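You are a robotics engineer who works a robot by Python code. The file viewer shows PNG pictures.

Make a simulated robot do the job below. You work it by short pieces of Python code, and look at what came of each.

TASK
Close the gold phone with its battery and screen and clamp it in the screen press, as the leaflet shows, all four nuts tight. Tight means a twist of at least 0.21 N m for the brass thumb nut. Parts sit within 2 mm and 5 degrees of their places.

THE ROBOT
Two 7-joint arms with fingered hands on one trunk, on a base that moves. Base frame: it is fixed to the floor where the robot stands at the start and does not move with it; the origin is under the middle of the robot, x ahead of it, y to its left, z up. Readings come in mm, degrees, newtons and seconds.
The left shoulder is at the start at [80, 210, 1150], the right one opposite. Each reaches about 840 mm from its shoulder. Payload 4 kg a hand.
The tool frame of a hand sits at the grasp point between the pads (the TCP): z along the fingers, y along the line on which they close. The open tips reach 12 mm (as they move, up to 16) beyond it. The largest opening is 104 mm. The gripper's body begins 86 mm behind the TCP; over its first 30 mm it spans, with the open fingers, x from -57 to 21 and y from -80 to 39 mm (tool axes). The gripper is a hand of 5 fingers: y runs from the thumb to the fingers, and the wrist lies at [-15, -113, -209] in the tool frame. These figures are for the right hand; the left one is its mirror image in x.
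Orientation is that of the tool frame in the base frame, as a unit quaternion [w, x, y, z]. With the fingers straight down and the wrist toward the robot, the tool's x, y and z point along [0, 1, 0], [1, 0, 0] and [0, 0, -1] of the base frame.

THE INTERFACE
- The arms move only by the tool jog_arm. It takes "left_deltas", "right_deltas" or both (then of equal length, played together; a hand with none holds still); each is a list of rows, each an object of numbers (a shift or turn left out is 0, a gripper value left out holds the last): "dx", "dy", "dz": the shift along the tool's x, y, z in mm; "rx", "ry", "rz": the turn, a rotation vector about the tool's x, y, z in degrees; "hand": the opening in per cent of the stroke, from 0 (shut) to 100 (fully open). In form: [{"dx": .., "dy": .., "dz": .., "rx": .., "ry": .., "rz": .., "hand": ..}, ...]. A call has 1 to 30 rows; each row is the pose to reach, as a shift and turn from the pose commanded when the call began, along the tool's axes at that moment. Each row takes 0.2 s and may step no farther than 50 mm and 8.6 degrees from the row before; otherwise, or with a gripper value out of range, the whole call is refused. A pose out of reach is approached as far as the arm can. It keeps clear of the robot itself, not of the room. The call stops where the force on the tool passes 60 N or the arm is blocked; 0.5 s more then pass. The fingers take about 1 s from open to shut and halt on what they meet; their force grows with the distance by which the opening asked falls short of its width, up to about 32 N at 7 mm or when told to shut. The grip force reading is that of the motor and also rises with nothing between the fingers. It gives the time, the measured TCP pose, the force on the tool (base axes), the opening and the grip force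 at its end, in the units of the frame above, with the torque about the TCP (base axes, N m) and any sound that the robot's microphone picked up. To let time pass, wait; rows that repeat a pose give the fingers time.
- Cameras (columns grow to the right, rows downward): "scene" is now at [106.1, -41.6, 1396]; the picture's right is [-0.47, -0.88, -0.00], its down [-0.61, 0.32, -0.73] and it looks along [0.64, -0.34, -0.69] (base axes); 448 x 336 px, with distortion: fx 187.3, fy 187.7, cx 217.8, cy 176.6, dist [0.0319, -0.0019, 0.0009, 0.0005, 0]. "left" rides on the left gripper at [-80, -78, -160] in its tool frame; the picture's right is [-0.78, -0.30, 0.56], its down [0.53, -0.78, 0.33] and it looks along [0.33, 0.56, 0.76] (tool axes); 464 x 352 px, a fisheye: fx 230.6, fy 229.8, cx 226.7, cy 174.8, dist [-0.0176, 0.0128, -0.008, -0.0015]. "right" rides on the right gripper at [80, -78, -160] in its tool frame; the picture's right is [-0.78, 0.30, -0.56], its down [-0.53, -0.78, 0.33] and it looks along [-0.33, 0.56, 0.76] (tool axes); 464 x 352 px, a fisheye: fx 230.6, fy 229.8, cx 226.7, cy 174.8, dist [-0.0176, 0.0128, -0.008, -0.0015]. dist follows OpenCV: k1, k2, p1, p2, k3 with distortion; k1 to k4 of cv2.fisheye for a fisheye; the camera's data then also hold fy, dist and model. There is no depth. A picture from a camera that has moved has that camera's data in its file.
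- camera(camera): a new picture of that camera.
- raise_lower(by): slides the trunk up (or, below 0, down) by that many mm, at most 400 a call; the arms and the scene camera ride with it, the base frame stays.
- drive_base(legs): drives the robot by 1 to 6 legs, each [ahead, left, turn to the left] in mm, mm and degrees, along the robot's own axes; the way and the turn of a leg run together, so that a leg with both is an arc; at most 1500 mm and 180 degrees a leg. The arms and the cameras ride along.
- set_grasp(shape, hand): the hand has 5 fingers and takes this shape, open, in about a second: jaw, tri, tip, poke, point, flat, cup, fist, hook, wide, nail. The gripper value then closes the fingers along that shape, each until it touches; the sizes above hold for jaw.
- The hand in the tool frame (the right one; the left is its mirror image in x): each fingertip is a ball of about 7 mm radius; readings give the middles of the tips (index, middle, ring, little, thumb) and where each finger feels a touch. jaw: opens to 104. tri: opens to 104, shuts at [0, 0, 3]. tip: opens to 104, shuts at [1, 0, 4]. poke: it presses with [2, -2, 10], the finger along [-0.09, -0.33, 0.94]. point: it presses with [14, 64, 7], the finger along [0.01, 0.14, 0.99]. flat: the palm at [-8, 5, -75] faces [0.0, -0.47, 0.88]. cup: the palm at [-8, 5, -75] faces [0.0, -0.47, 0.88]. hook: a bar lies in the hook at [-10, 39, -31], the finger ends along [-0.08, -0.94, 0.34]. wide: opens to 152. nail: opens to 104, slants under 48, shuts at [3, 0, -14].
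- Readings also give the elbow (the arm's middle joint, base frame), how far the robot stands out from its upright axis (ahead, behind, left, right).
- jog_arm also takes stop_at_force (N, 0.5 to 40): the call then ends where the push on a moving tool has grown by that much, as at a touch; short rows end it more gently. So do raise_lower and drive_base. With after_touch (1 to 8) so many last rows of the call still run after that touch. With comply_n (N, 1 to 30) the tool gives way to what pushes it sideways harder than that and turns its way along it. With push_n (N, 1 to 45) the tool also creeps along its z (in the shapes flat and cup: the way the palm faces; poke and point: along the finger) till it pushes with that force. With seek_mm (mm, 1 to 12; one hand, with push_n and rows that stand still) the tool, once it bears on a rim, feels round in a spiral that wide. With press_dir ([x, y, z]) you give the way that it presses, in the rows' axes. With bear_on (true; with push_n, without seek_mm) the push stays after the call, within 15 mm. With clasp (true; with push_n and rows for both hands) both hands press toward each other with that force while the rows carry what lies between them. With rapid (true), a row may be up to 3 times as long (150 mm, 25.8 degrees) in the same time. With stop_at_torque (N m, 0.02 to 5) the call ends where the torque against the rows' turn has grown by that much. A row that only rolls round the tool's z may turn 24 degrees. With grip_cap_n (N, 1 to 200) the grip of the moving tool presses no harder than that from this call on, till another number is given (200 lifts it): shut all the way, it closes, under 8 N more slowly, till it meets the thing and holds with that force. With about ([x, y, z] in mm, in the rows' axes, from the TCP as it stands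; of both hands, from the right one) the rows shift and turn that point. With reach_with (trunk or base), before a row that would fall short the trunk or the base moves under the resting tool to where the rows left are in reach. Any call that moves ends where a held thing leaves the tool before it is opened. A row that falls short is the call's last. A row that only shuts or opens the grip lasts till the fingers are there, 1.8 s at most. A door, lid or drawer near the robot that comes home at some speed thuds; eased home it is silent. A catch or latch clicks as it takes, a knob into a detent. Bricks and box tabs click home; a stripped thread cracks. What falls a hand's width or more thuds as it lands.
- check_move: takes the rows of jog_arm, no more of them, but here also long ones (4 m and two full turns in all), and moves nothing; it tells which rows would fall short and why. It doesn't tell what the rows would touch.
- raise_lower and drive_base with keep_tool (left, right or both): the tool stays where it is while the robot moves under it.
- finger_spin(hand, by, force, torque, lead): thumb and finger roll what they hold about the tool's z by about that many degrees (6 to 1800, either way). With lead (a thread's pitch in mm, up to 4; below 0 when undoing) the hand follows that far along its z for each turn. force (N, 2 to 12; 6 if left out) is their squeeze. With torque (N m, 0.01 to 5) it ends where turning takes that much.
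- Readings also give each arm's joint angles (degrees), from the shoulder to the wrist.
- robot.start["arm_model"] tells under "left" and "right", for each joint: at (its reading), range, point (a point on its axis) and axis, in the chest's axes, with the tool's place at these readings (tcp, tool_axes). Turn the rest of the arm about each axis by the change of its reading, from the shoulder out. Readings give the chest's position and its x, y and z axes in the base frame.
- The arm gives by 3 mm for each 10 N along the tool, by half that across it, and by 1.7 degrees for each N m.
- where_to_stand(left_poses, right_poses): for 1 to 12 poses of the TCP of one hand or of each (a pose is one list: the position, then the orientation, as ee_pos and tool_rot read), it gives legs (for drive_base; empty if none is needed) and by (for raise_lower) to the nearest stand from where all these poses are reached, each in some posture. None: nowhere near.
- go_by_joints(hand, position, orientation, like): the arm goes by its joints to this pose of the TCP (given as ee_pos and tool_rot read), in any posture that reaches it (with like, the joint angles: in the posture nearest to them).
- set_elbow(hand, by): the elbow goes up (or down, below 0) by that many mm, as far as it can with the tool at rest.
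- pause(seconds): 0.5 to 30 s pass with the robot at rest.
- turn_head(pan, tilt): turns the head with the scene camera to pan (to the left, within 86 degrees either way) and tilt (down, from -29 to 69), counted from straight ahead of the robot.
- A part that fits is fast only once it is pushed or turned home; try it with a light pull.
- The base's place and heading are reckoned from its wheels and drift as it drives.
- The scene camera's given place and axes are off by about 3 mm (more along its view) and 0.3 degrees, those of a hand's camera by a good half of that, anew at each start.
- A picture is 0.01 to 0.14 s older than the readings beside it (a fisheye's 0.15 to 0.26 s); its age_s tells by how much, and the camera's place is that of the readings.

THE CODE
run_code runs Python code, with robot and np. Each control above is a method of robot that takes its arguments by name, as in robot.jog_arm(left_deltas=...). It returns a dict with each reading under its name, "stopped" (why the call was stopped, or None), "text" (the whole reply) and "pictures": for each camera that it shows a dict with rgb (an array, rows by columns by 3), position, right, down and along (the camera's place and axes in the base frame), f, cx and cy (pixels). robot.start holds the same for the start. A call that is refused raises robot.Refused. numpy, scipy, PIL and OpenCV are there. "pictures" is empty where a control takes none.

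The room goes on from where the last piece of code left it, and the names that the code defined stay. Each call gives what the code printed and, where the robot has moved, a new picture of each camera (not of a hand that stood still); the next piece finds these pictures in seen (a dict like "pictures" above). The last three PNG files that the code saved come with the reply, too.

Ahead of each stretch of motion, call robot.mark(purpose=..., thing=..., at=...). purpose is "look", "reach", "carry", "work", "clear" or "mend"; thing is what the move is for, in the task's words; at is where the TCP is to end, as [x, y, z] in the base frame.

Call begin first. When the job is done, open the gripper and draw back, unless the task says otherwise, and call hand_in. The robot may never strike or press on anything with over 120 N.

Request:
begin()

```text
The code runs in /workdir/runs/start0.
time_s: 0.0
left_ee_pos: [607.7, -65.1, 1084.3]
left_tool_rot: [-0.001, 0.707, 0.707, 0.0]
left_force: [0.4, -0.2, 0.1]
left_wrist_torque: [0.0, 0.01, 0.0]
left_finger_gap: 103.3
left_grasp_force: 0.1
left_shape: jaw
left_fingertips: [[-6.0, 57.8, 3.0], [11.2, 58.4, 3.8], [27.7, 59.9, -0.6], [42.3, 57.3, -19.5], [-0.7, -58.8, 2.1]]
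left_joint angles: [-30.4, 78.0, -3.5, 57.3, -15.6, -102.5, 24.2]
left_elbow: [329.8, 62.6, 1068.7]
right_ee_pos: [328.3, -450.9, 1136.3]
right_tool_rot: [-0.002, 0.707, 0.707, 0.0]
right_force: [-0.3, -0.2, 0.6]
right_wrist_torque: [-0.04, 0.04, 0.03]
right_finger_gap: 103.7
right_grasp_force: 0.0
right_shape: jaw
right_fingertips: [[5.9, 57.7, 3.4], [-10.4, 59.8, 4.0], [-27.7, 59.4, -0.2], [-43.2, 56.8, -18.4], [-0.5, -58.7, 1.2]]
right_joint angles: [89.1, 80.3, -28.2, 101.9, 86.3, -115.3, 4.1]
right_elbow: [76.7, -504.5, 1083.8]
trunk travel left (down, up): [-525.0, 315.0]
robot x, y, heading: [-1.9, 2.5, -0.2]
stands out: [684.0, 270.0, 296.0, 560.0]
chest position: [1.6, -1.5, 1150.0]
chest axes: [[1.0, 0.0, -0.0023], [0.0, 1.0, 0.0019], [0.0023, -0.0019, 1.0]]
head pan, tilt: [-28.1, 43.3]
at 0 s; pictures: scene, right, left
```

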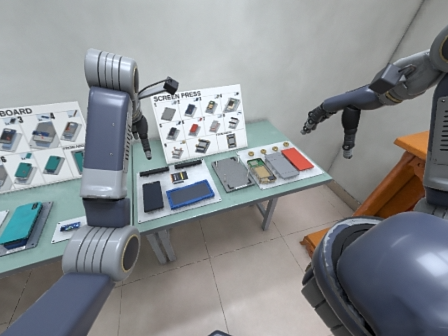

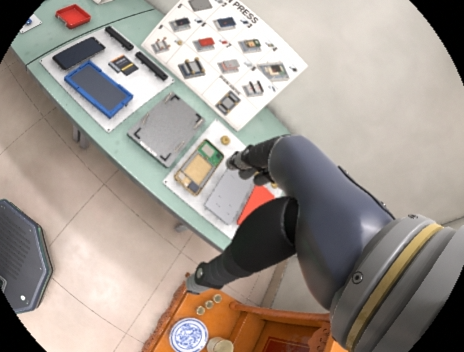

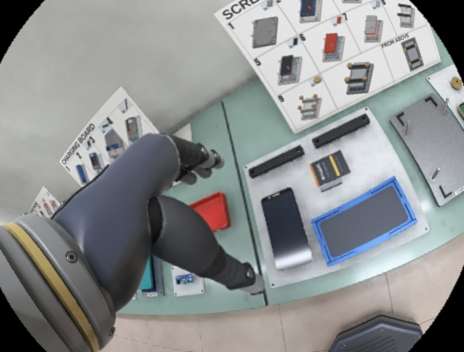

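```python
import numpy as np, cv2, os
from PIL import Image
print(robot.start.keys())
P=robot.start['pictures']
for k,v in P.items():
    print(k,{a:(b if a!='rgb' else b.shape) for a,b in v.items()})
def up(img,box=None,s=3,name='a.png'):
    im=Image.fromarray(img)
    if box: im=im.crop(box)
    im=im.resize((int(im.width*s),int(im.height*s)),Image.BICUBIC); im.save(name)
up(P['scene']['rgb'],(120,70,350,240),5,'s.png')
up(P['left']['rgb'],(200,0,464,310),4,'l.png')
up(P['right']['rgb'],(20,0,320,260),4,'r.png')
print(robot.start['arm_model'])
print(os.getcwd())
```

```text
dict_keys(['stopped', 'text', 'time_s', 'left_ee_pos', 'left_tool_rot', 'left_force', 'left_wrist_torque', 'left_finger_gap', 'left_grasp_force', 'left_shape', 'left_fingertips', 'left_joint angles', 'left_elbow', 'right_ee_pos', 'right_tool_rot', 'right_force', 'right_wrist_torque', 'right_finger_gap', 'right_grasp_force', 'right_shape', 'right_fingertips', 'right_joint angles', 'right_elbow', 'trunk travel left (down, up)', 'robot x, y, heading', 'stands out', 'chest position', 'chest axes', 'head pan, tilt', 'pictures', 'arm_model'])
scene {'position': array([ 106.1,  -41.6, 1396. ]), 'right': array([-4.715e-01, -8.819e-01, -6.000e-04]), 'down': array([-0.6069,  0.3249, -0.7254]), 'along': array([ 0.6399, -0.3416, -0.6884]), 'f': 187.3, 'cx': 217.8, 'cy': 176.6, 'fy': 187.7, 'dist': array([ 0.0319, -0.0019,  0.0009,  0.0005,  0.    ]), 'model': 'radial', 'age_s': 0.107, 'rgb': (336, 448, 3)}
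right {'position': array([ 249.4, -371.1, 1296.6]), 'right': array([ 0.2973, -0.7769,  0.5549]), 'down': array([-0.777 , -0.5346, -0.3322]), 'along': array([ 0.5548, -0.3323, -0.7627]), 'f': 230.6, 'cx': 226.7, 'cy': 174.8, 'fy': 229.8, 'dist': array([-0.0176,  0.0128, -0.008 , -0.0015]), 'model': 'fisheye', 'age_s': 0.192, 'rgb': (352, 464, 3)}
left {'position': array([ 530.4, -145.4, 1244.6]), 'right': array([-0.2971, -0.7763, -0.556 ]), 'down': array([-0.7769,  0.535 , -0.332 ]), 'along': array([ 0.5552,  0.3333, -0.7621]), 'f': 230.6, 'cx': 226.7, 'cy': 174.8, 'fy': 229.8, 'dist': array([-0.0176,  0.0128, -0.008 , -0.0015]), 'model': 'fisheye', 'age_s': 0.185, 'rgb': (352, 464, 3)}
{'left': {'at': [-30.35, 78.01, -3.47, 57.32, -15.61, -102.5, 24.15], 'range': [[-107.0, 107.0], [-66.0, 124.0], [-147.0, 147.0], [2.0, 147.0], [-164.0, 164.0], [-115.0, 115.0], [-172.0, 172.0]], 'point': [[77.2, 212.3, 69.9], [77.3, 212.2, -0.1], [153.4, 167.7, -18.6], [327.8, 66.9, -81.1], [370.7, 35.4, 1.2], [488.9, -45.8, 146.4], [531.2, -45.9, 90.6]], 'axis': [[-0.0023, 0.0019, 1.0], [-0.5053, -0.8629, 0.0005], [-0.8446, 0.4947, 0.2048], [-0.5151, -0.8551, -0.0587], [-0.579, 0.3977, -0.7118], [-0.326, -0.9131, -0.245], [-0.6043, 0.002, 0.7968]], 'slides': [False, False, False, False, False, False, False], 'tcp': [603.0, -61.3, -62.4], 'tool_axes': [[0.0, 1.0, -0.0025], [1.0, 0.0, 0.0031], [0.0031, -0.0025, -1.0]]}, 'right': {'at': [89.06, 80.29, -28.22, 101.86, 86.3, -115.32, 4.06], 'range': [[-107.0, 107.0], [-66.0, 124.0], [-147.0, 147.0], [2.0, 147.0], [-164.0, 164.0], [-115.0, 115.0], [-172.0, 172.0]], 'point': [[77.2, -207.7, 70.7], [77.3, -207.8, 0.7], [78.8, -296.5, -14.3], [72.8, -500.8, -66.8], [114.7, -474.5, 17.9], [208.5, -461.0, 198.6], [250.8, -461.1, 142.8]], 'axis': [[0.0023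, -0.0019, -1.0], [-0.9999, -0.0164, -0.0023], [0.0165, -0.9859, -0.1668], [-0.8808, -0.0933, 0.4642], [0.4597, 0.0664, 0.8856], [0.0563, -0.9974, 0.0456], [0.6045, -0.0023, -0.7966]], 'slides': [False, False, False, False, False, False, False], 'tcp': [322.7, -446.6, -10.3], 'tool_axes': [[0.0001, 1.0, -0.0028], [1.0, -0.0001, 0.0034], [0.0034, -0.0028, -1.0]]}}
/workdir/runs/start0
at 0 s; pictures: s.png, l.png, r.png
```

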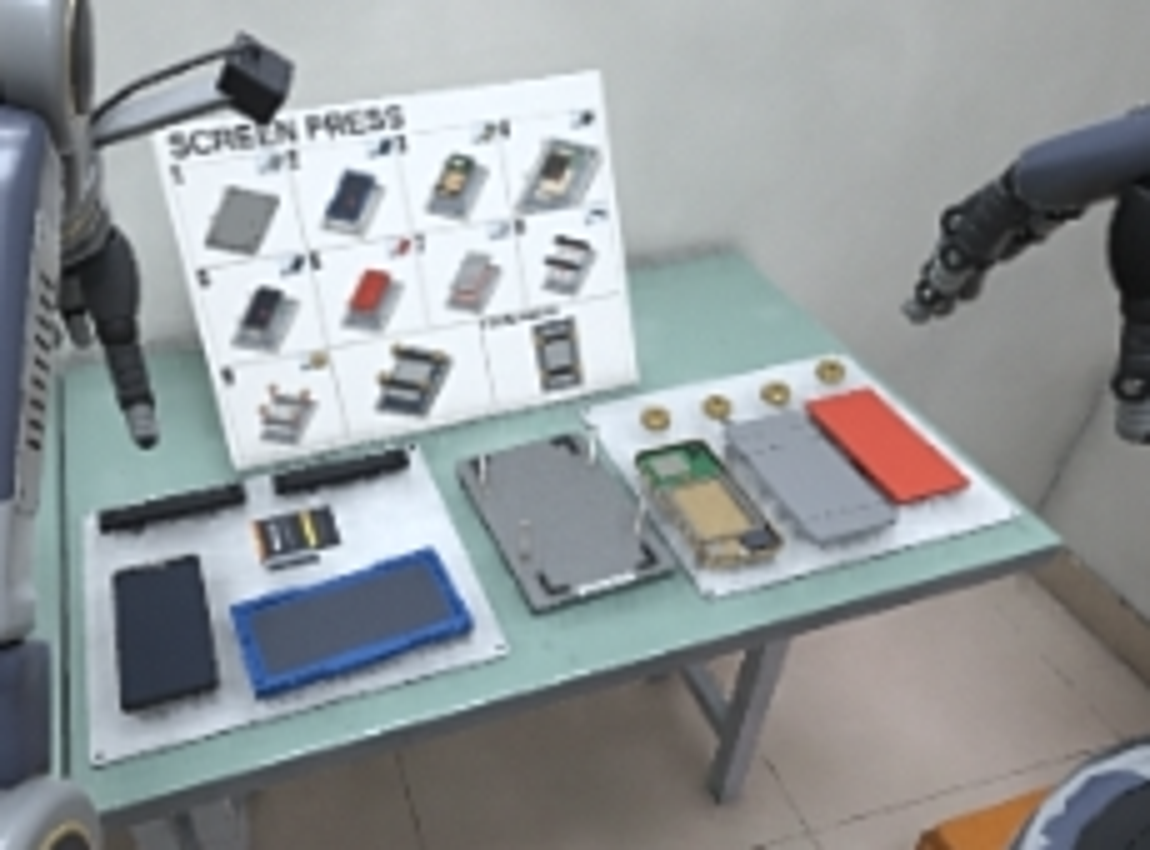

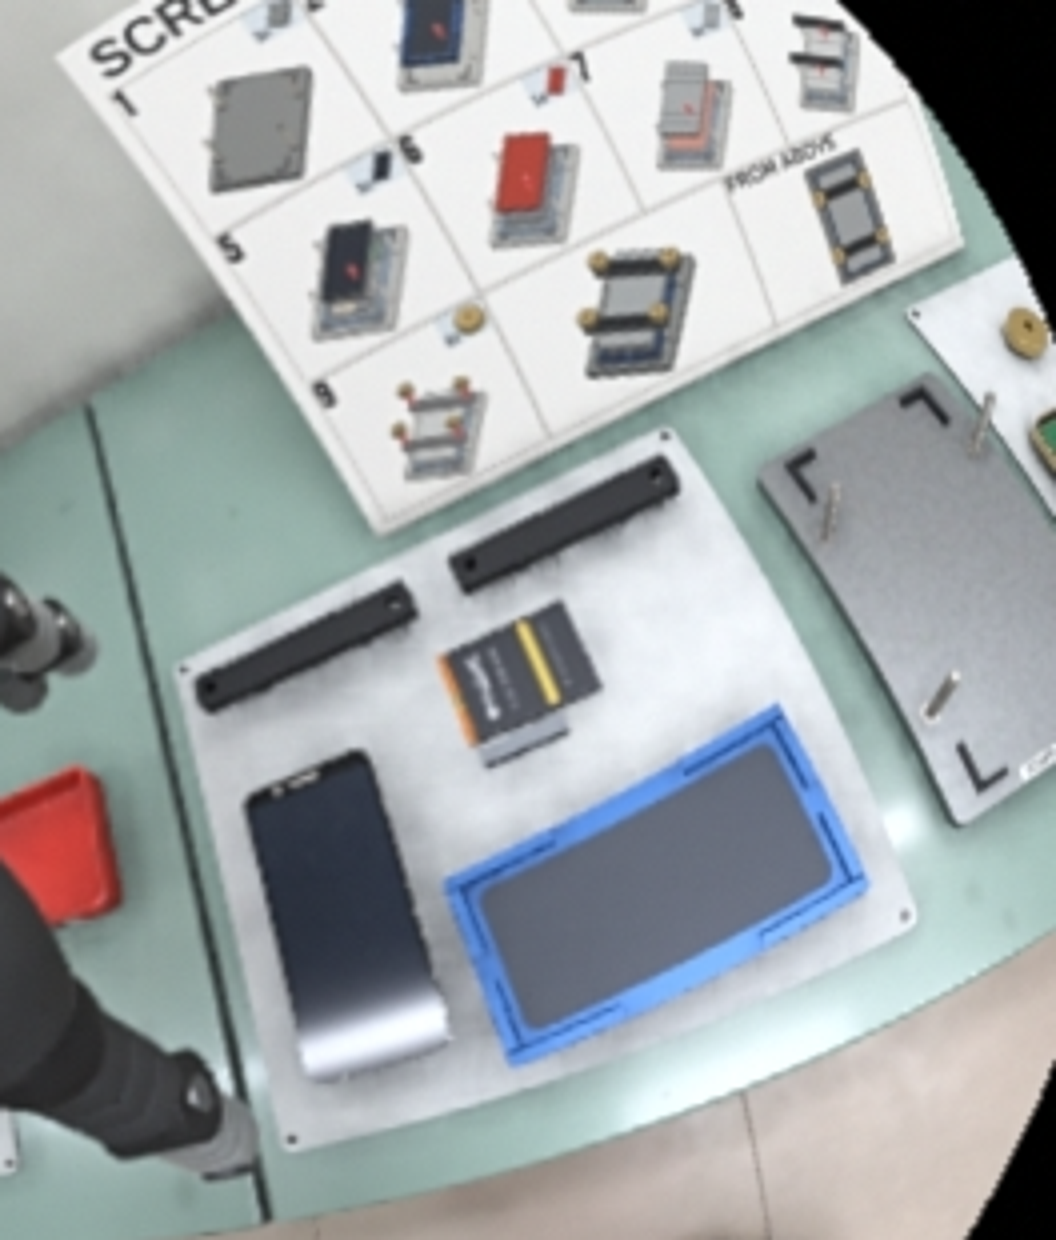

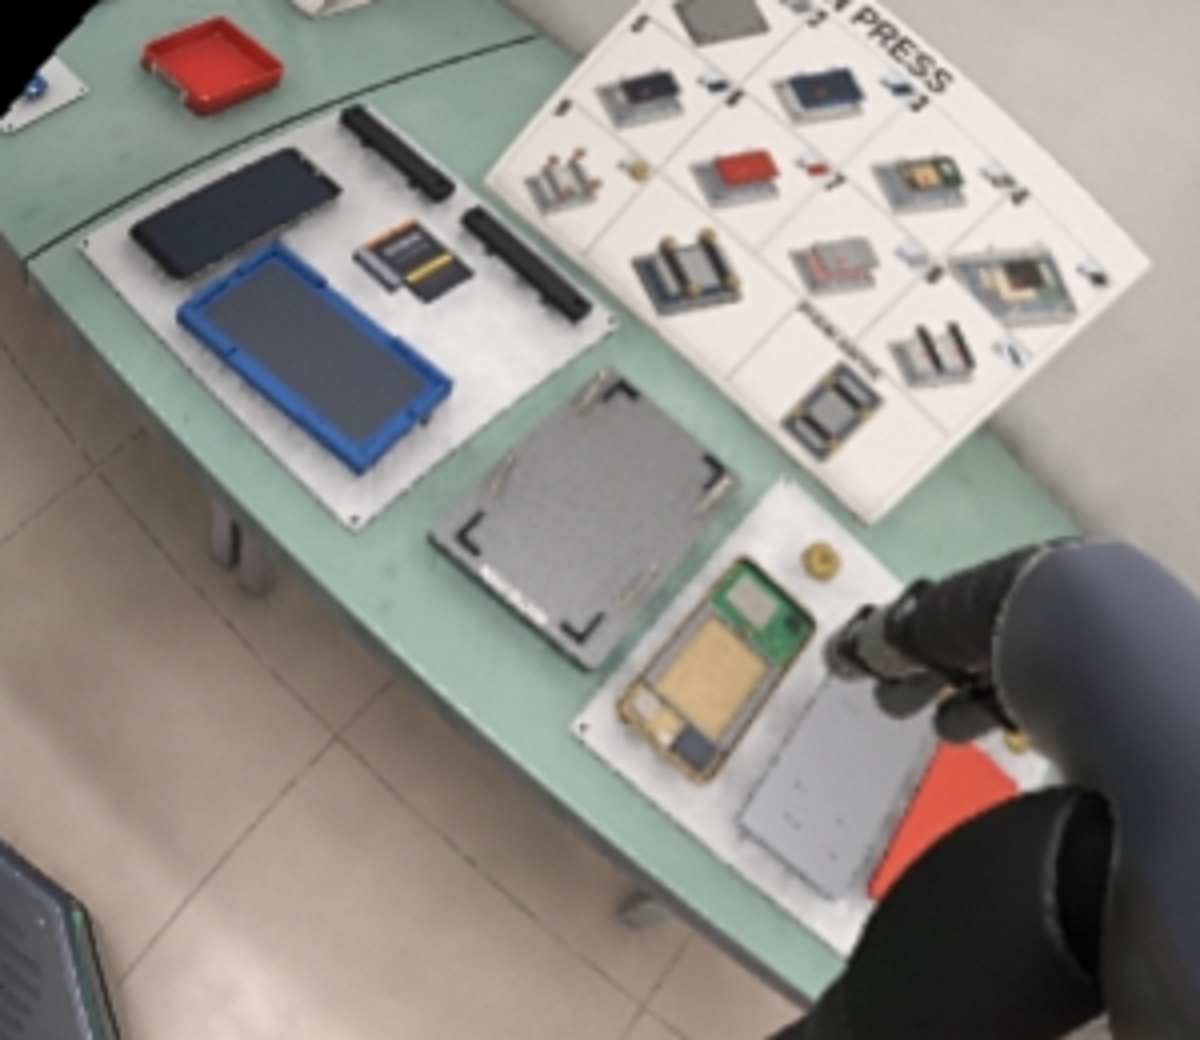

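```python
from scipy.spatial.transform import Rotation as Rot
from scipy.optimize import least_squares
def ray(c,u,v):
    K=np.array([[c['f'],0,c['cx']],[0,c['fy'],c['cy']],[0,0,1.]])
    p=np.array([[[u,v]]],float)
    if c['model']=='fisheye': n=cv2.fisheye.undistortPoints(p,K,np.array(c['dist'],float))[0,0]
    else: n=cv2.undistortPoints(p,K,np.array(c['dist'],float))[0,0]
    d=n[0]*c['right']+n[1]*c['down']+c['along']
    return np.array(c['position'],float),d/np.linalg.norm(d)
def proj(c,X):
    X=np.asarray(X,float); sh=X.shape[:-1]; X=X.reshape(-1,3)-c['position']
    x=X@c['right'];y=X@c['down'];z=X@c['along']
    k=c['dist']
    if c['model']=='fisheye':
        r=np.hypot(x,y)+1e-12; th=np.arctan2(r,z)
        td=th*(1+k[0]*th**2+k[1]*th**4+k[2]*th**6+k[3]*th**8)
        a=x/r*td;b=y/r*td
    else:
        a0=x/z;b0=y/z;r2=a0*a0+b0*b0
        s=1+k[0]*r2+k[1]*r2**2+k[4]*r2**3
        a=a0*s+2*k[2]*a0*b0+k[3]*(r2+2*a0*a0); b=b0*s+k[2]*(r2+2*b0*b0)+2*k[3]*a0*b0
    return np.stack([c['f']*a+c['cx'],c['fy']*b+c['cy']],-1).reshape(sh+(2,))
def onz(c,u,v,z):
    o,d=ray(c,u,v); return o+d*(z-o[2])/d[2]
def tri(obs):
    A=np.zeros((3,3));b=np.zeros(3)
    rs=[ray(*o) for o in obs]
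    for o,d in rs:
        M=np.eye(3)-np.outer(d,d);A+=M;b+=M@o
    X=np.linalg.solve(A,b)
    return X,[round(float(np.linalg.norm(np.cross(X-o,d))),1) for o,d in rs]
S0,L0,R0=P['scene'],P['left'],P['right']
def fs(x,y): return (S0,120+(x+.5)/5-.5,70+(y+.5)/5-.5)
def fl(x,y): return (L0,200+(x+.5)/4-.5,(y+.5)/4-.5)
def fr(x,y): return (R0,20+(x+.5)/4-.5,(y+.5)/4-.5)
np.set_printoptions(precision=1,suppress=True)
print('mat NL',tri([fs(99,756),fl(292,1139),fr(86,244)]))
print('mat NR',tri([fs(501,649),fl(905,915),fr(355,519)]))
print('mat FR',tri([fs(412,447),fl(666,436),fr(611,322)]))
print('mat2 FL',tri([fs(588,411),fl(914,315),fr(787,484)]))
print('nut1',tri([fs(655,417),fl(1027,330),fr(821,560)]))
print('mould NL',tri([fs(256,695),fl(514,1063),fr(179,316)]))
print('mould FR',tri([fs(434,547),fl(778,706),fr(452,382)]))
print('leaf BL',tri([fs(237,470),fl(384,535),fr(485,180)]))
print('leaf BR',tri([fs(637,382),fl(962,243),fr(871,523)]))
print('leaf TR',tri([fs(600,70),fr(1152,263)]))
print('leaf TL',tri([fs(152,127),fl(57,55)]))
```

```text
mat NL (array([560. ,  26.5, 830.5]), [3.4, 2.4, 4.9])
mat NR (array([ 510.5, -264.5,  831.8]), [3.9, 2.5, 4.4])
mat FR (array([ 765.6, -306.8,  834. ]), [5.6, 2.6, 7.2])
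mat2 FL (array([ 736.5, -485. ,  832.5]), [7.3, 3.6, 7.3])
nut1 (array([ 681.7, -528. ,  846.2]), [6.3, 2.5, 7.0])
mould NL (array([547.9, -84.7, 843.2]), [3.6, 1.9, 4.6])
mould FR (array([ 615.7, -258.2,  853.3]), [4.5, 2.8, 5.2])
leaf BL (array([ 812.2, -150. ,  836.8]), [2.4, 2.0, 4.2])
leaf BR (array([ 750.5, -555.2,  838. ]), [5.2, 2.3, 6.3])
leaf TR (array([ 891.6, -578. , 1093.8]), [7.3, 7.3])
leaf TL (array([ 926.2, -168.2, 1106.3]), [2.1, 2.1])
at 0 s; pictures: none, as the robot has not moved
```

```python
def rect(c,o,ex,ey,w,h,s,img=None):
    # o top-left 3D, ex right, ey down; w,h in mm; s px/mm
    xs=(np.arange(int(w*s))+.5)/s; ys=(np.arange(int(h*s))+.5)/s
    X=np.asarray(o,float)+xs[None,:,None]*np.asarray(ex,float)+ys[:,None,None]*np.asarray(ey,float)
    uv=proj(c,X).astype(np.float32)
    return cv2.remap(c['rgb'] if img is None else img,uv[...,0],uv[...,1],cv2.INTER_CUBIC)
def avg(cam,n=8):
    ims=[];c=None
    for i in range(n):
        r=robot.camera(camera=cam); c=r['pictures'][cam]; ims.append(c['rgb'].astype(np.float32))
    c=dict(c); c['rgb']=np.clip(np.mean(ims,0)+.5,0,255).astype(np.uint8); return c
S0a,L0a,R0a=avg('scene'),avg('left'),avg('right')
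print(S0a['position'],L0a['position'],R0a['position'])
TL=np.array([926.2,-168.2,1106.3]);BL=np.array([812.2,-150,836.8]);BR=np.array([750.5,-555.2,838])
ex=(BR-BL)/np.linalg.norm(BR-BL); ey=(BL-TL); h=np.linalg.norm(ey); ey/=h
for n,c in (('s',S0a),('l',L0a),('r',R0a)):
    Image.fromarray(rect(c,TL,ex,ey,415,h,3.2)).save(n+'.png')
```

```text
[ 106.1  -41.6 1396. ] [ 530.4 -145.4 1244.6] [ 249.4 -371.1 1296.6]
at 0 s; pictures: s.png, l.png, r.png
```

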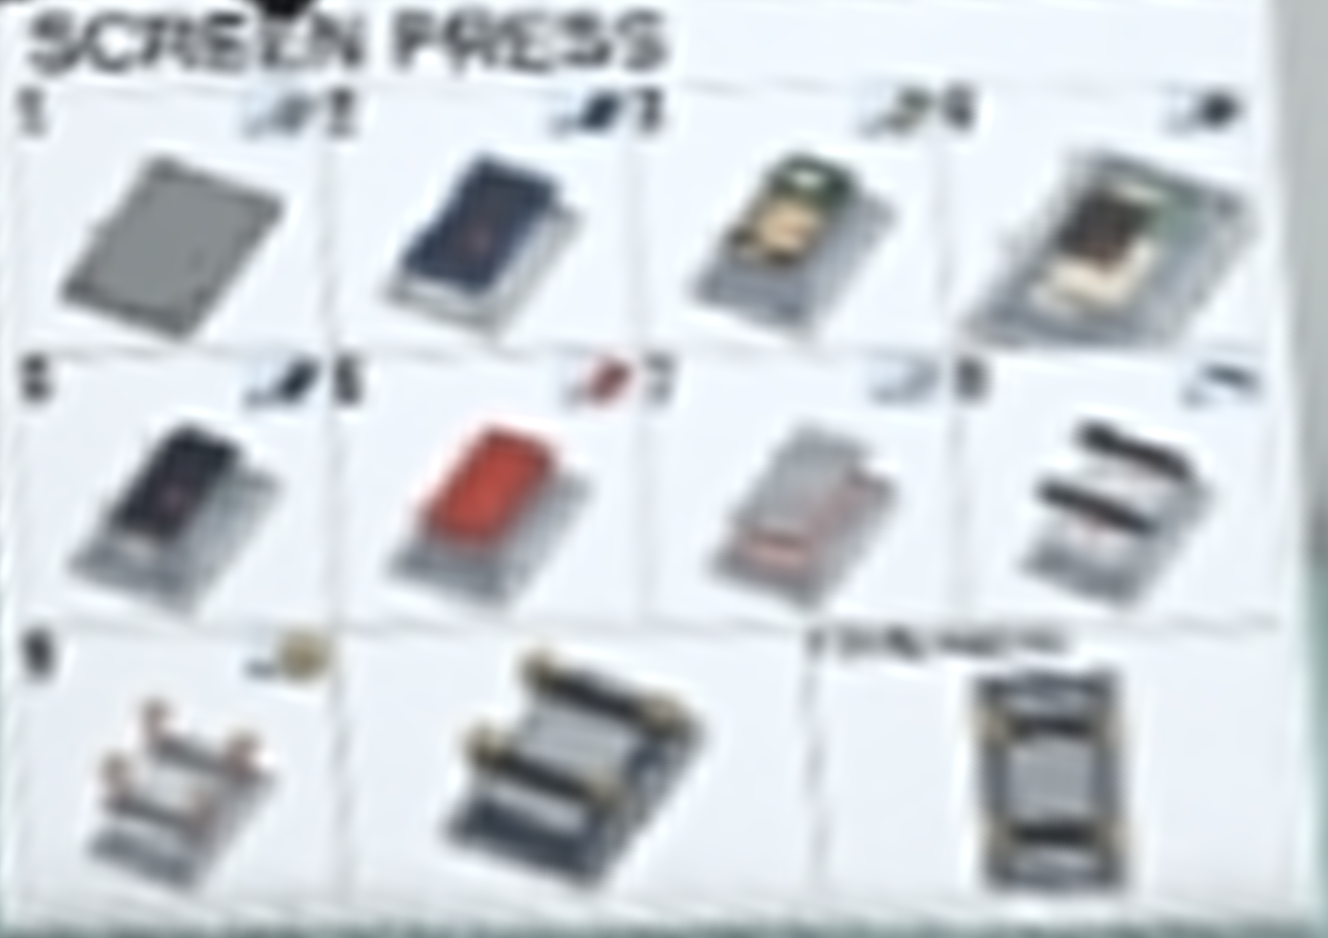

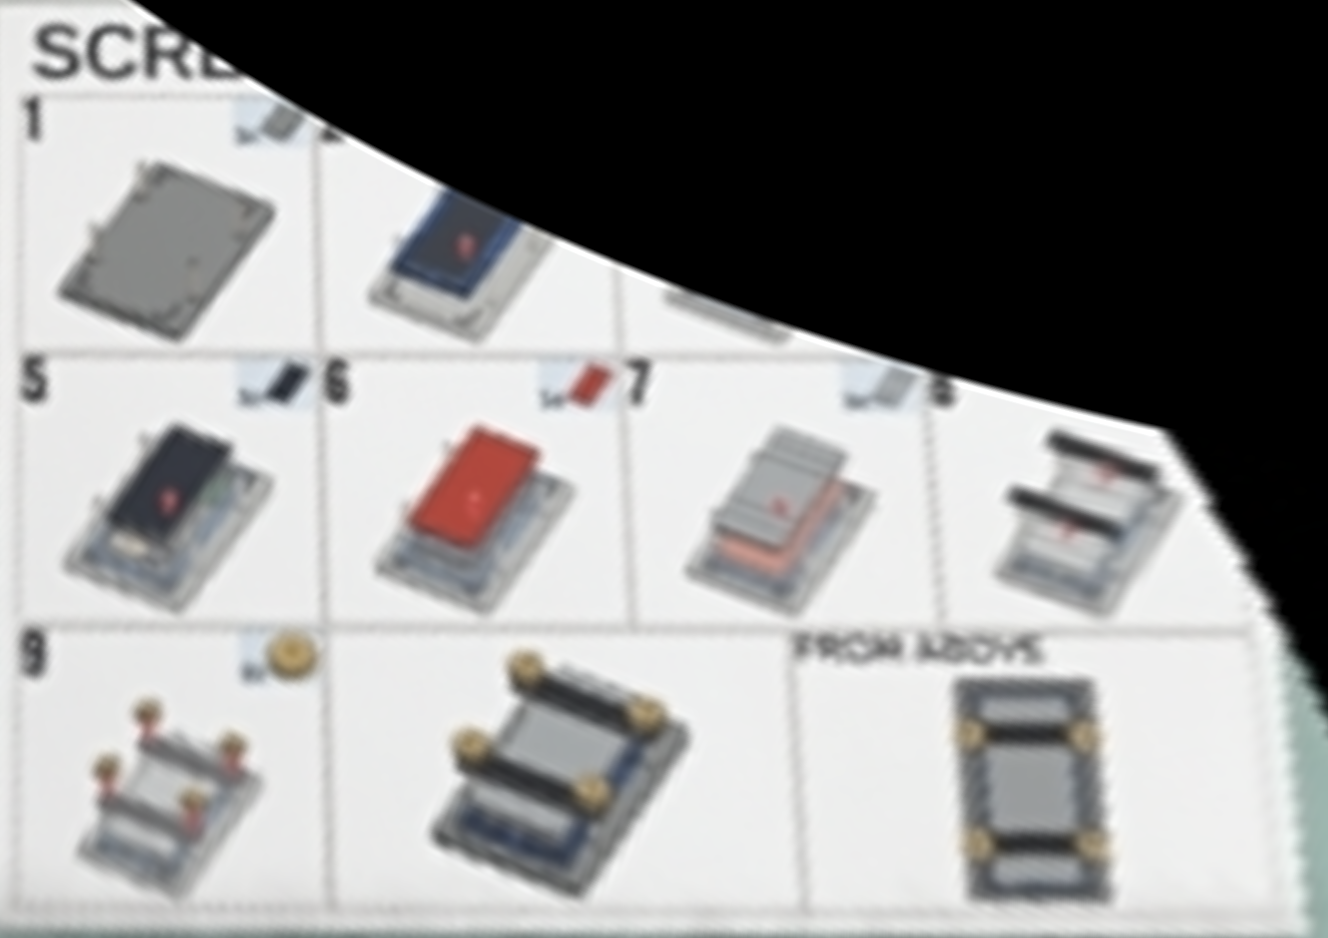

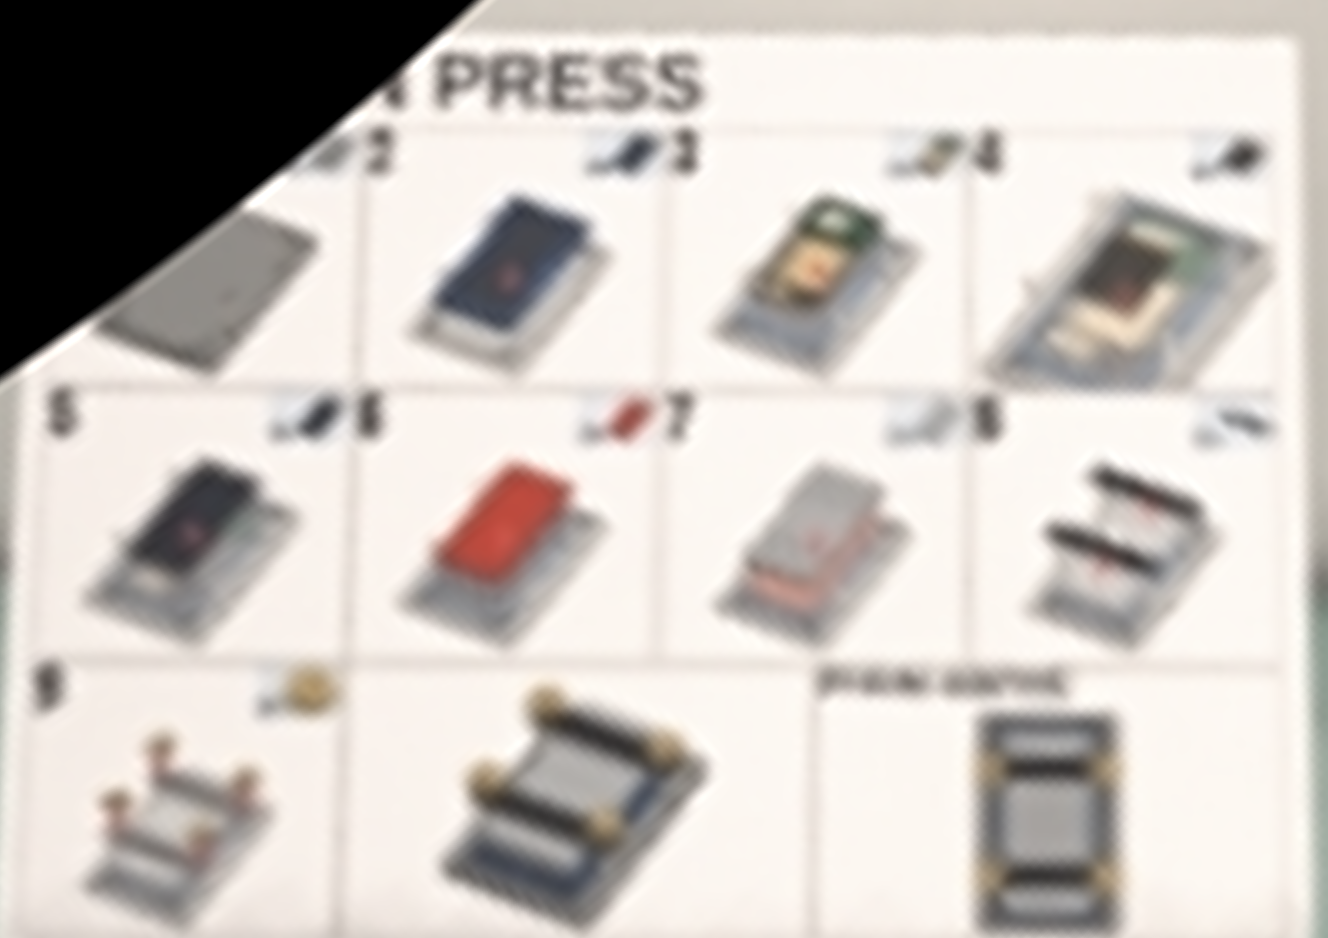

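```python
a0=np.radians(-9.65)
U=np.array([np.cos(a0),np.sin(a0),0]);V=np.array([-np.sin(a0),np.cos(a0),0]);Z=np.array([0,0,1.])
def T(u,v,z=0): return u*U+v*V+z*Z
def toT(p): p=np.asarray(p,float); return np.stack([p@U,p@V,p[...,2]],-1)
def top(c,u0,u1,v0,v1,z,s,name=None,grid=20,img=None):
    # picture: up = +u, left = +v
    im=rect(c,T(u1,v1,z),-V,-U,v1-v0,u1-u0,s,img).copy()
    if grid:
        for u in np.arange(np.ceil(u0/grid)*grid,u1,grid):
            y=int(round((u1-u)*s-.5)); cv2.line(im,(0,y),(12,y),(255,0,0),1); cv2.putText(im,str(int(u)),(13,y+4),0,.4,(255,0,0),1)
        for v in np.arange(np.ceil(v0/grid)*grid,v1,grid):
            x=int(round((v1-v)*s-.5)); cv2.line(im,(x,0),(x,12),(255,0,0),1); cv2.putText(im,str(int(v)),(x-14,24),0,.4,(255,0,0),1)
    if name: Image.fromarray(im).save(name)
    return im
top(S0a,500,860,-680,160,840,1.8,'s.png',40)
top(L0a,500,860,-400,160,842,2.6,'l.png',20)
top(R0a,500,860,-640,-80,842,2.6,'r.png',20)
```

```text
at 0 s; pictures: s.png, l.png, r.png
```

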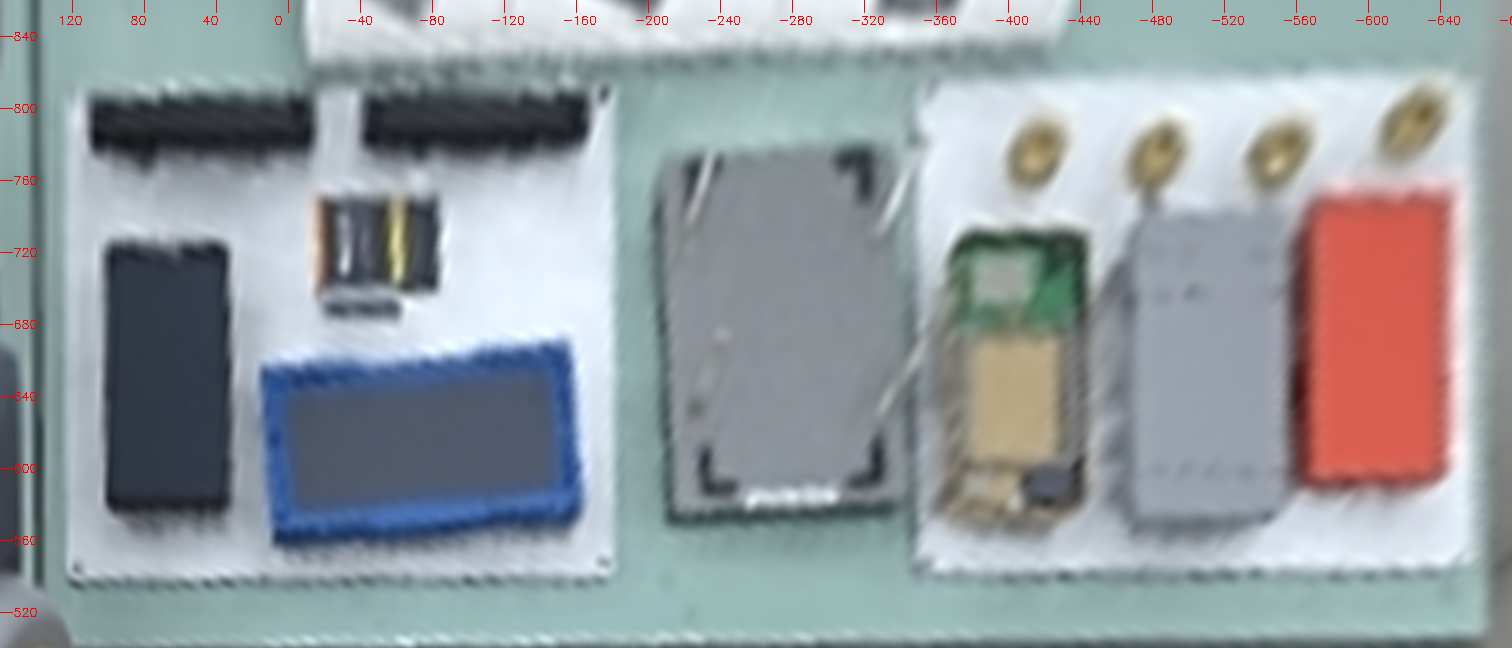

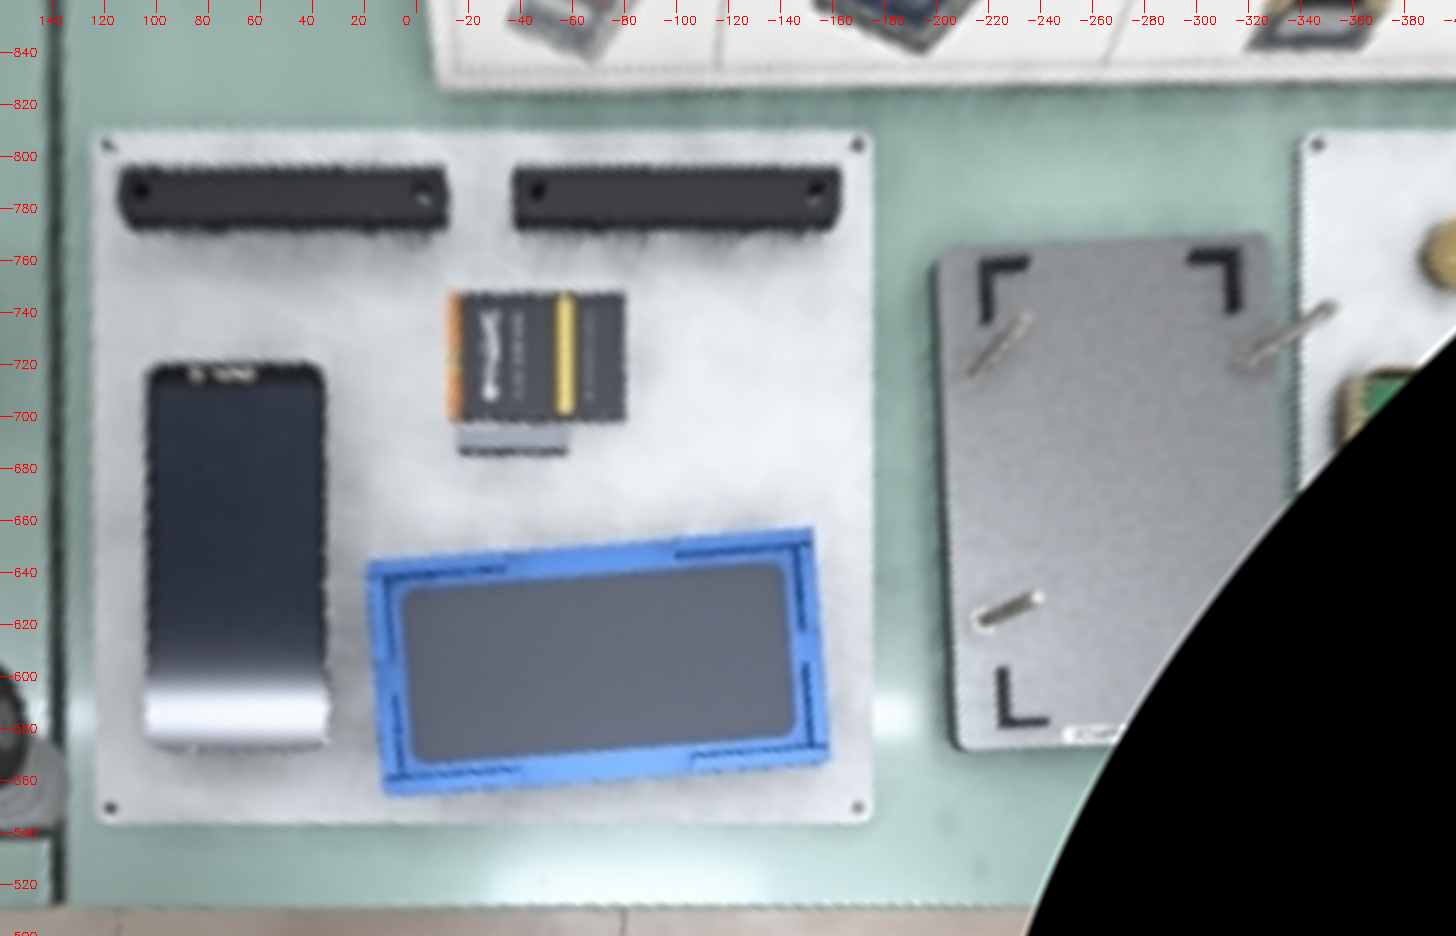

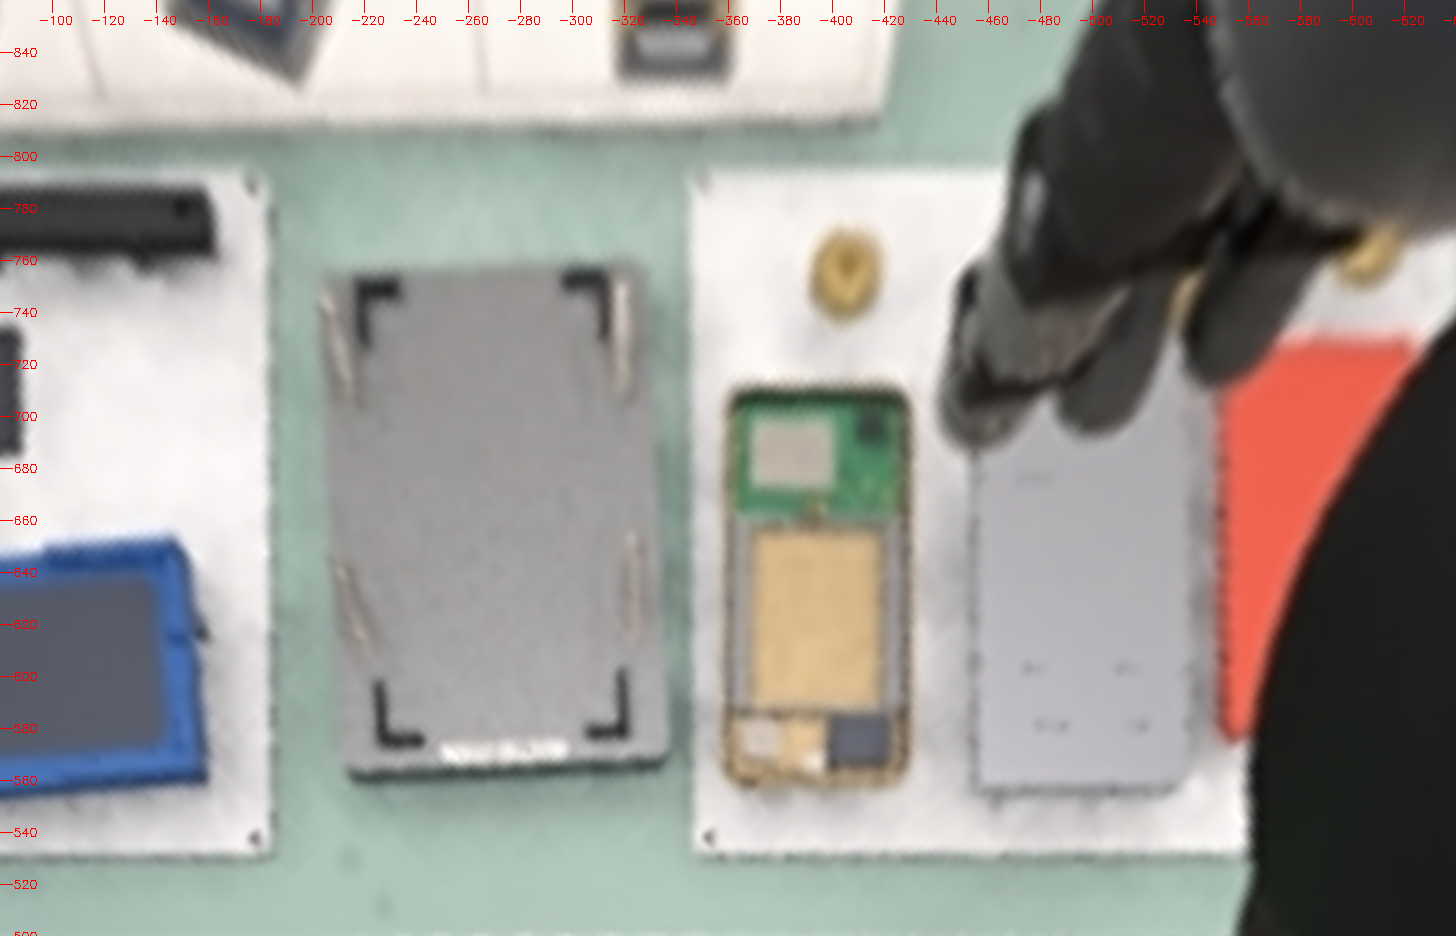

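```python
AM=robot.start['arm_model']
def fk(side,q):
    m=AM[side]; R=np.eye(3); t=np.zeros(3); pts=[]
    for i in range(7):
        a=np.array(m['axis'][i]);a/=np.linalg.norm(a);p=np.array(m['point'][i])
        pts.append(R@p+t)
        Ri=Rot.from_rotvec(a*np.radians(q[i]-m['at'][i])).as_matrix()
        t=R@(p-Ri@p)+t; R=R@Ri
    return R@np.array(m['tcp'])+t, R@np.array(m['tool_axes']).T, np.array(pts)
def Rdown(yaw):  # yaw in base frame, deg; 0 = wrist toward -x
    return Rot.from_euler('z',yaw,degrees=True).as_matrix()@np.array([[0,1,0],[1,0,0],[0,0,-1.]])
def RT(yaw): return Rdown(yaw-9.65)
def quat(R): q=Rot.from_matrix(R).as_quat(); return [float(q[3]),float(q[0]),float(q[1]),float(q[2])]
def Rq(q): return Rot.from_quat([q[1],q[2],q[3],q[0]]).as_matrix()
def ik(side,p,R,q0):
    rg=np.array(AM[side]['range']);mid=rg.mean(1);hw=(rg[:,1]-rg[:,0])/2
    def f(q):
        pp,RR,_=fk(side,q)
        return np.r_[pp-p,Rot.from_matrix(RR@R.T).as_rotvec()*300,((q-mid)/hw)**3*1.0]
    r=least_squares(f,np.clip(q0,rg[:,0]+1,rg[:,1]-1),bounds=(rg[:,0],rg[:,1]),max_nfev=60)
    return r.x,np.linalg.norm(r.fun[:6]),np.min(np.minimum(r.x-rg[:,0],rg[:,1]-r.x))
posesL=[(605,-70,850,4),(665,-270,850,-88),(665,-270,950,-88),(722,-47,850,0),(643,69,850,-90),(785,50,850,0),(713,-268,900,2),(617,-272,900,2)]
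posesR=[(637,-395,850,90),(665,-270,850,92),(665,-270,950,92),(660,-590,850,90),(775,-610,850,30),(755,-405,850,30),(713,-215,900,30),(617,-325,900,30)]
for su,sv,sz in [(100,-270,1150),(170,-270,1150),(170,-270,1250),(220,-270,1250)]:
    print('stand',su,sv,sz)
    for side,ps in (('left',posesL),('right',posesR)):
        out=[]
        for u,v,z,y in ps:
            q0=np.array([20,80,0,80,0,-60,0.])
            q,e,m=ik(side,np.array([u-su,v-sv,z-sz]),Rdown(y),q0)
            out.append((round(e),round(m),round(q[3])))
        print(side,out)
Image.fromarray(np.hstack([cv2.resize(S0a['rgb'],None,fx=2,fy=2,interpolation=cv2.INTER_CUBIC)])).save('s.png')
up(R0a['rgb'],None,2.5,'r.png')
```

```text
stand 100 -270 1150
left [(0, 25, 107), (0, 35, 54), (0, 30, 57), (0, 40, 78), (0, 22, 42), (0, 45, 54), (0, 28, 70), (0, 15, 92)]
right [(0, 31, 65), (0, 35, 51), (0, 31, 54), (0, 23, 38), (0, 37, 39), (0, 42, 61), (0, 41, 64), (0, 27, 99)]
stand 170 -270 1150
left [(0, 22, 121), (0, 31, 76), (0, 33, 78), (0, 33, 96), (0, 26, 65), (0, 39, 75), (0, 18, 87), (0, 9, 106)]
right [(0, 32, 85), (0, 33, 74), (0, 31, 76), (0, 25, 63), (0, 35, 63), (0, 38, 82), (0, 33, 83), (0, 21, 114)]
stand 170 -270 1250
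left [(0, 37, 110), (0, 39, 67), (0, 31, 76), (0, 47, 87), (0, 25, 55), (0, 52, 66), (0, 33, 82), (0, 26, 100)]
right [(0, 29, 76), (0, 38, 64), (0, 33, 74), (0, 26, 53), (0, 45, 53), (0, 51, 73), (0, 45, 77), (0, 36, 107)]
stand 220 -270 1250
left [(0, 28, 119), (0, 38, 80), (0, 30, 89), (0, 45, 97), (0, 24, 68), (0, 49, 79), (0, 28, 92), (0, 23, 108)]
right [(0, 37, 88), (0, 37, 78), (0, 30, 87), (0, 24, 67), (0, 44, 68), (0, 46, 85), (0, 41, 88), (0, 30, 117)]
at 0 s; pictures: s.png, r.png
```

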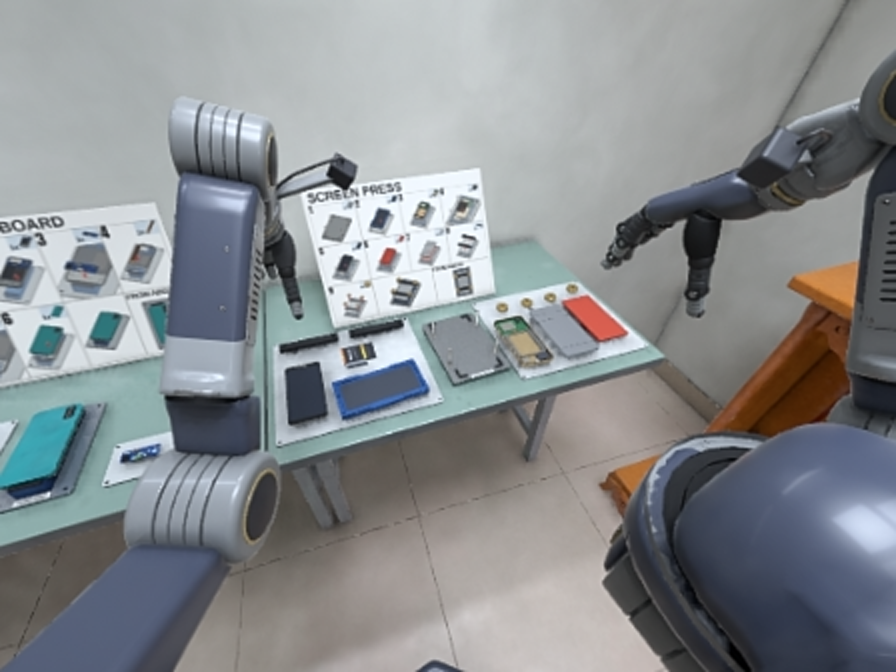

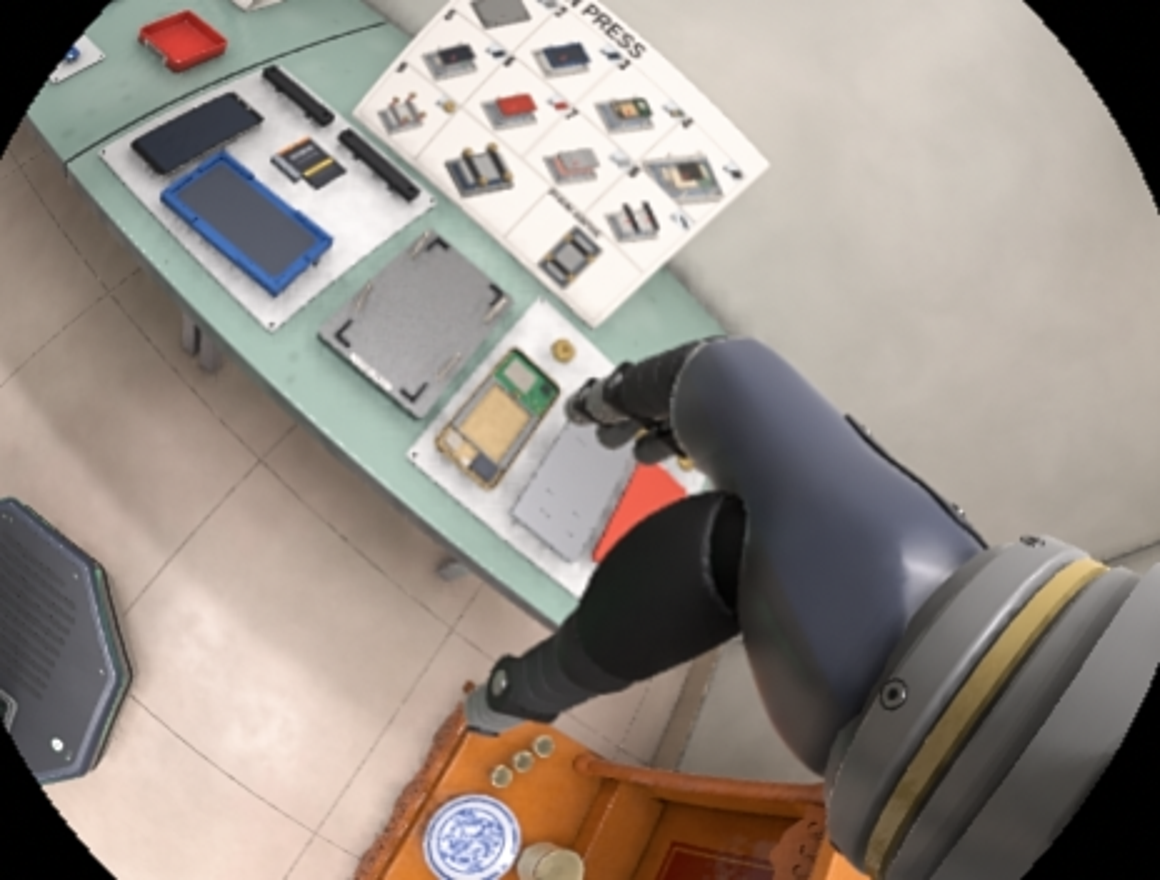

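```python
X,e=tri([(S0,602/2,487/2),(R0,468/2.5,686/2.5)]);print('shrine base corner',toT(X),e)
for z in (700,800,900,1000,1100): print(z,toT(onz(S0,790/2,279/2,z)),toT(onz(S0,858/2,260/2,z)),toT(onz(S0,858/2,315/2,z)), toT(onz(R0,835/2.5,850/2.5,z)))
print('wall foot',toT(onz(S0,660/2,378/2,0)),toT(onz(S0,708/2,422/2,0)),toT(onz(R0,690/2.5,655/2.5,0)),toT(onz(R0,652/2.5,760/2.5,0)))
print('table corner',toT(onz(S0,665/2,358/2,828)),toT(onz(S0,535/2,240/2,828)))
print('legs',toT(onz(S0,532/2,460/2,0)),toT(onz(S0,328/2,528/2,0)))
print('base',[toT(onz(R0,x/2.5,y/2.5,200)) for x,y in((15,498),(100,565),(132,680),(88,775))])
```

```text
shrine base corner [ 550.2 -805.7   97.7] [0.1, 0.1]
700 [  774.1 -1475.    700. ] [  788.6 -1798.3   700. ] [  571.9 -1470.    700. ] [  475.4 -1408.6   700. ]
800 [  678.9 -1266.4   800. ] [  691.3 -1543.3   800. ] [  505.8 -1262.1   800. ] [  447.3 -1226.8   800. ]
900 [  583.7 -1057.8   900. ] [  594.1 -1288.2   900. ] [  439.6 -1054.3   900. ] [  419.3 -1045.    900. ]
1000 [ 488.5 -849.2 1000. ] [  496.8 -1033.2  1000. ] [ 373.5 -846.4 1000. ] [ 391.2 -863.2 1000. ]
1100 [ 393.3 -640.6 1100. ] [ 399.5 -778.2 1100. ] [ 307.3 -638.5 1100. ] [ 363.2 -681.4 1100. ]
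wall foot [  980.5 -1496.6     0. ] [  698.7 -1502.      0. ] [ 1022.3 -1444.7     0. ] [  663.  -1464.1     0. ]
table corner [ 509.1 -675.   828. ] [1077.3 -681.4  828. ]
legs [ 771.3 -664.2    0. ] [763.4 169.5   0. ]
base [array([221.1, 153.1, 200. ]), array([260.9, -62.7, 200. ]), array([ 141.6, -233.2,  200. ]), array([ -69.3, -259.4,  200. ])]
at 0 s; pictures: none, as the robot has not moved
```

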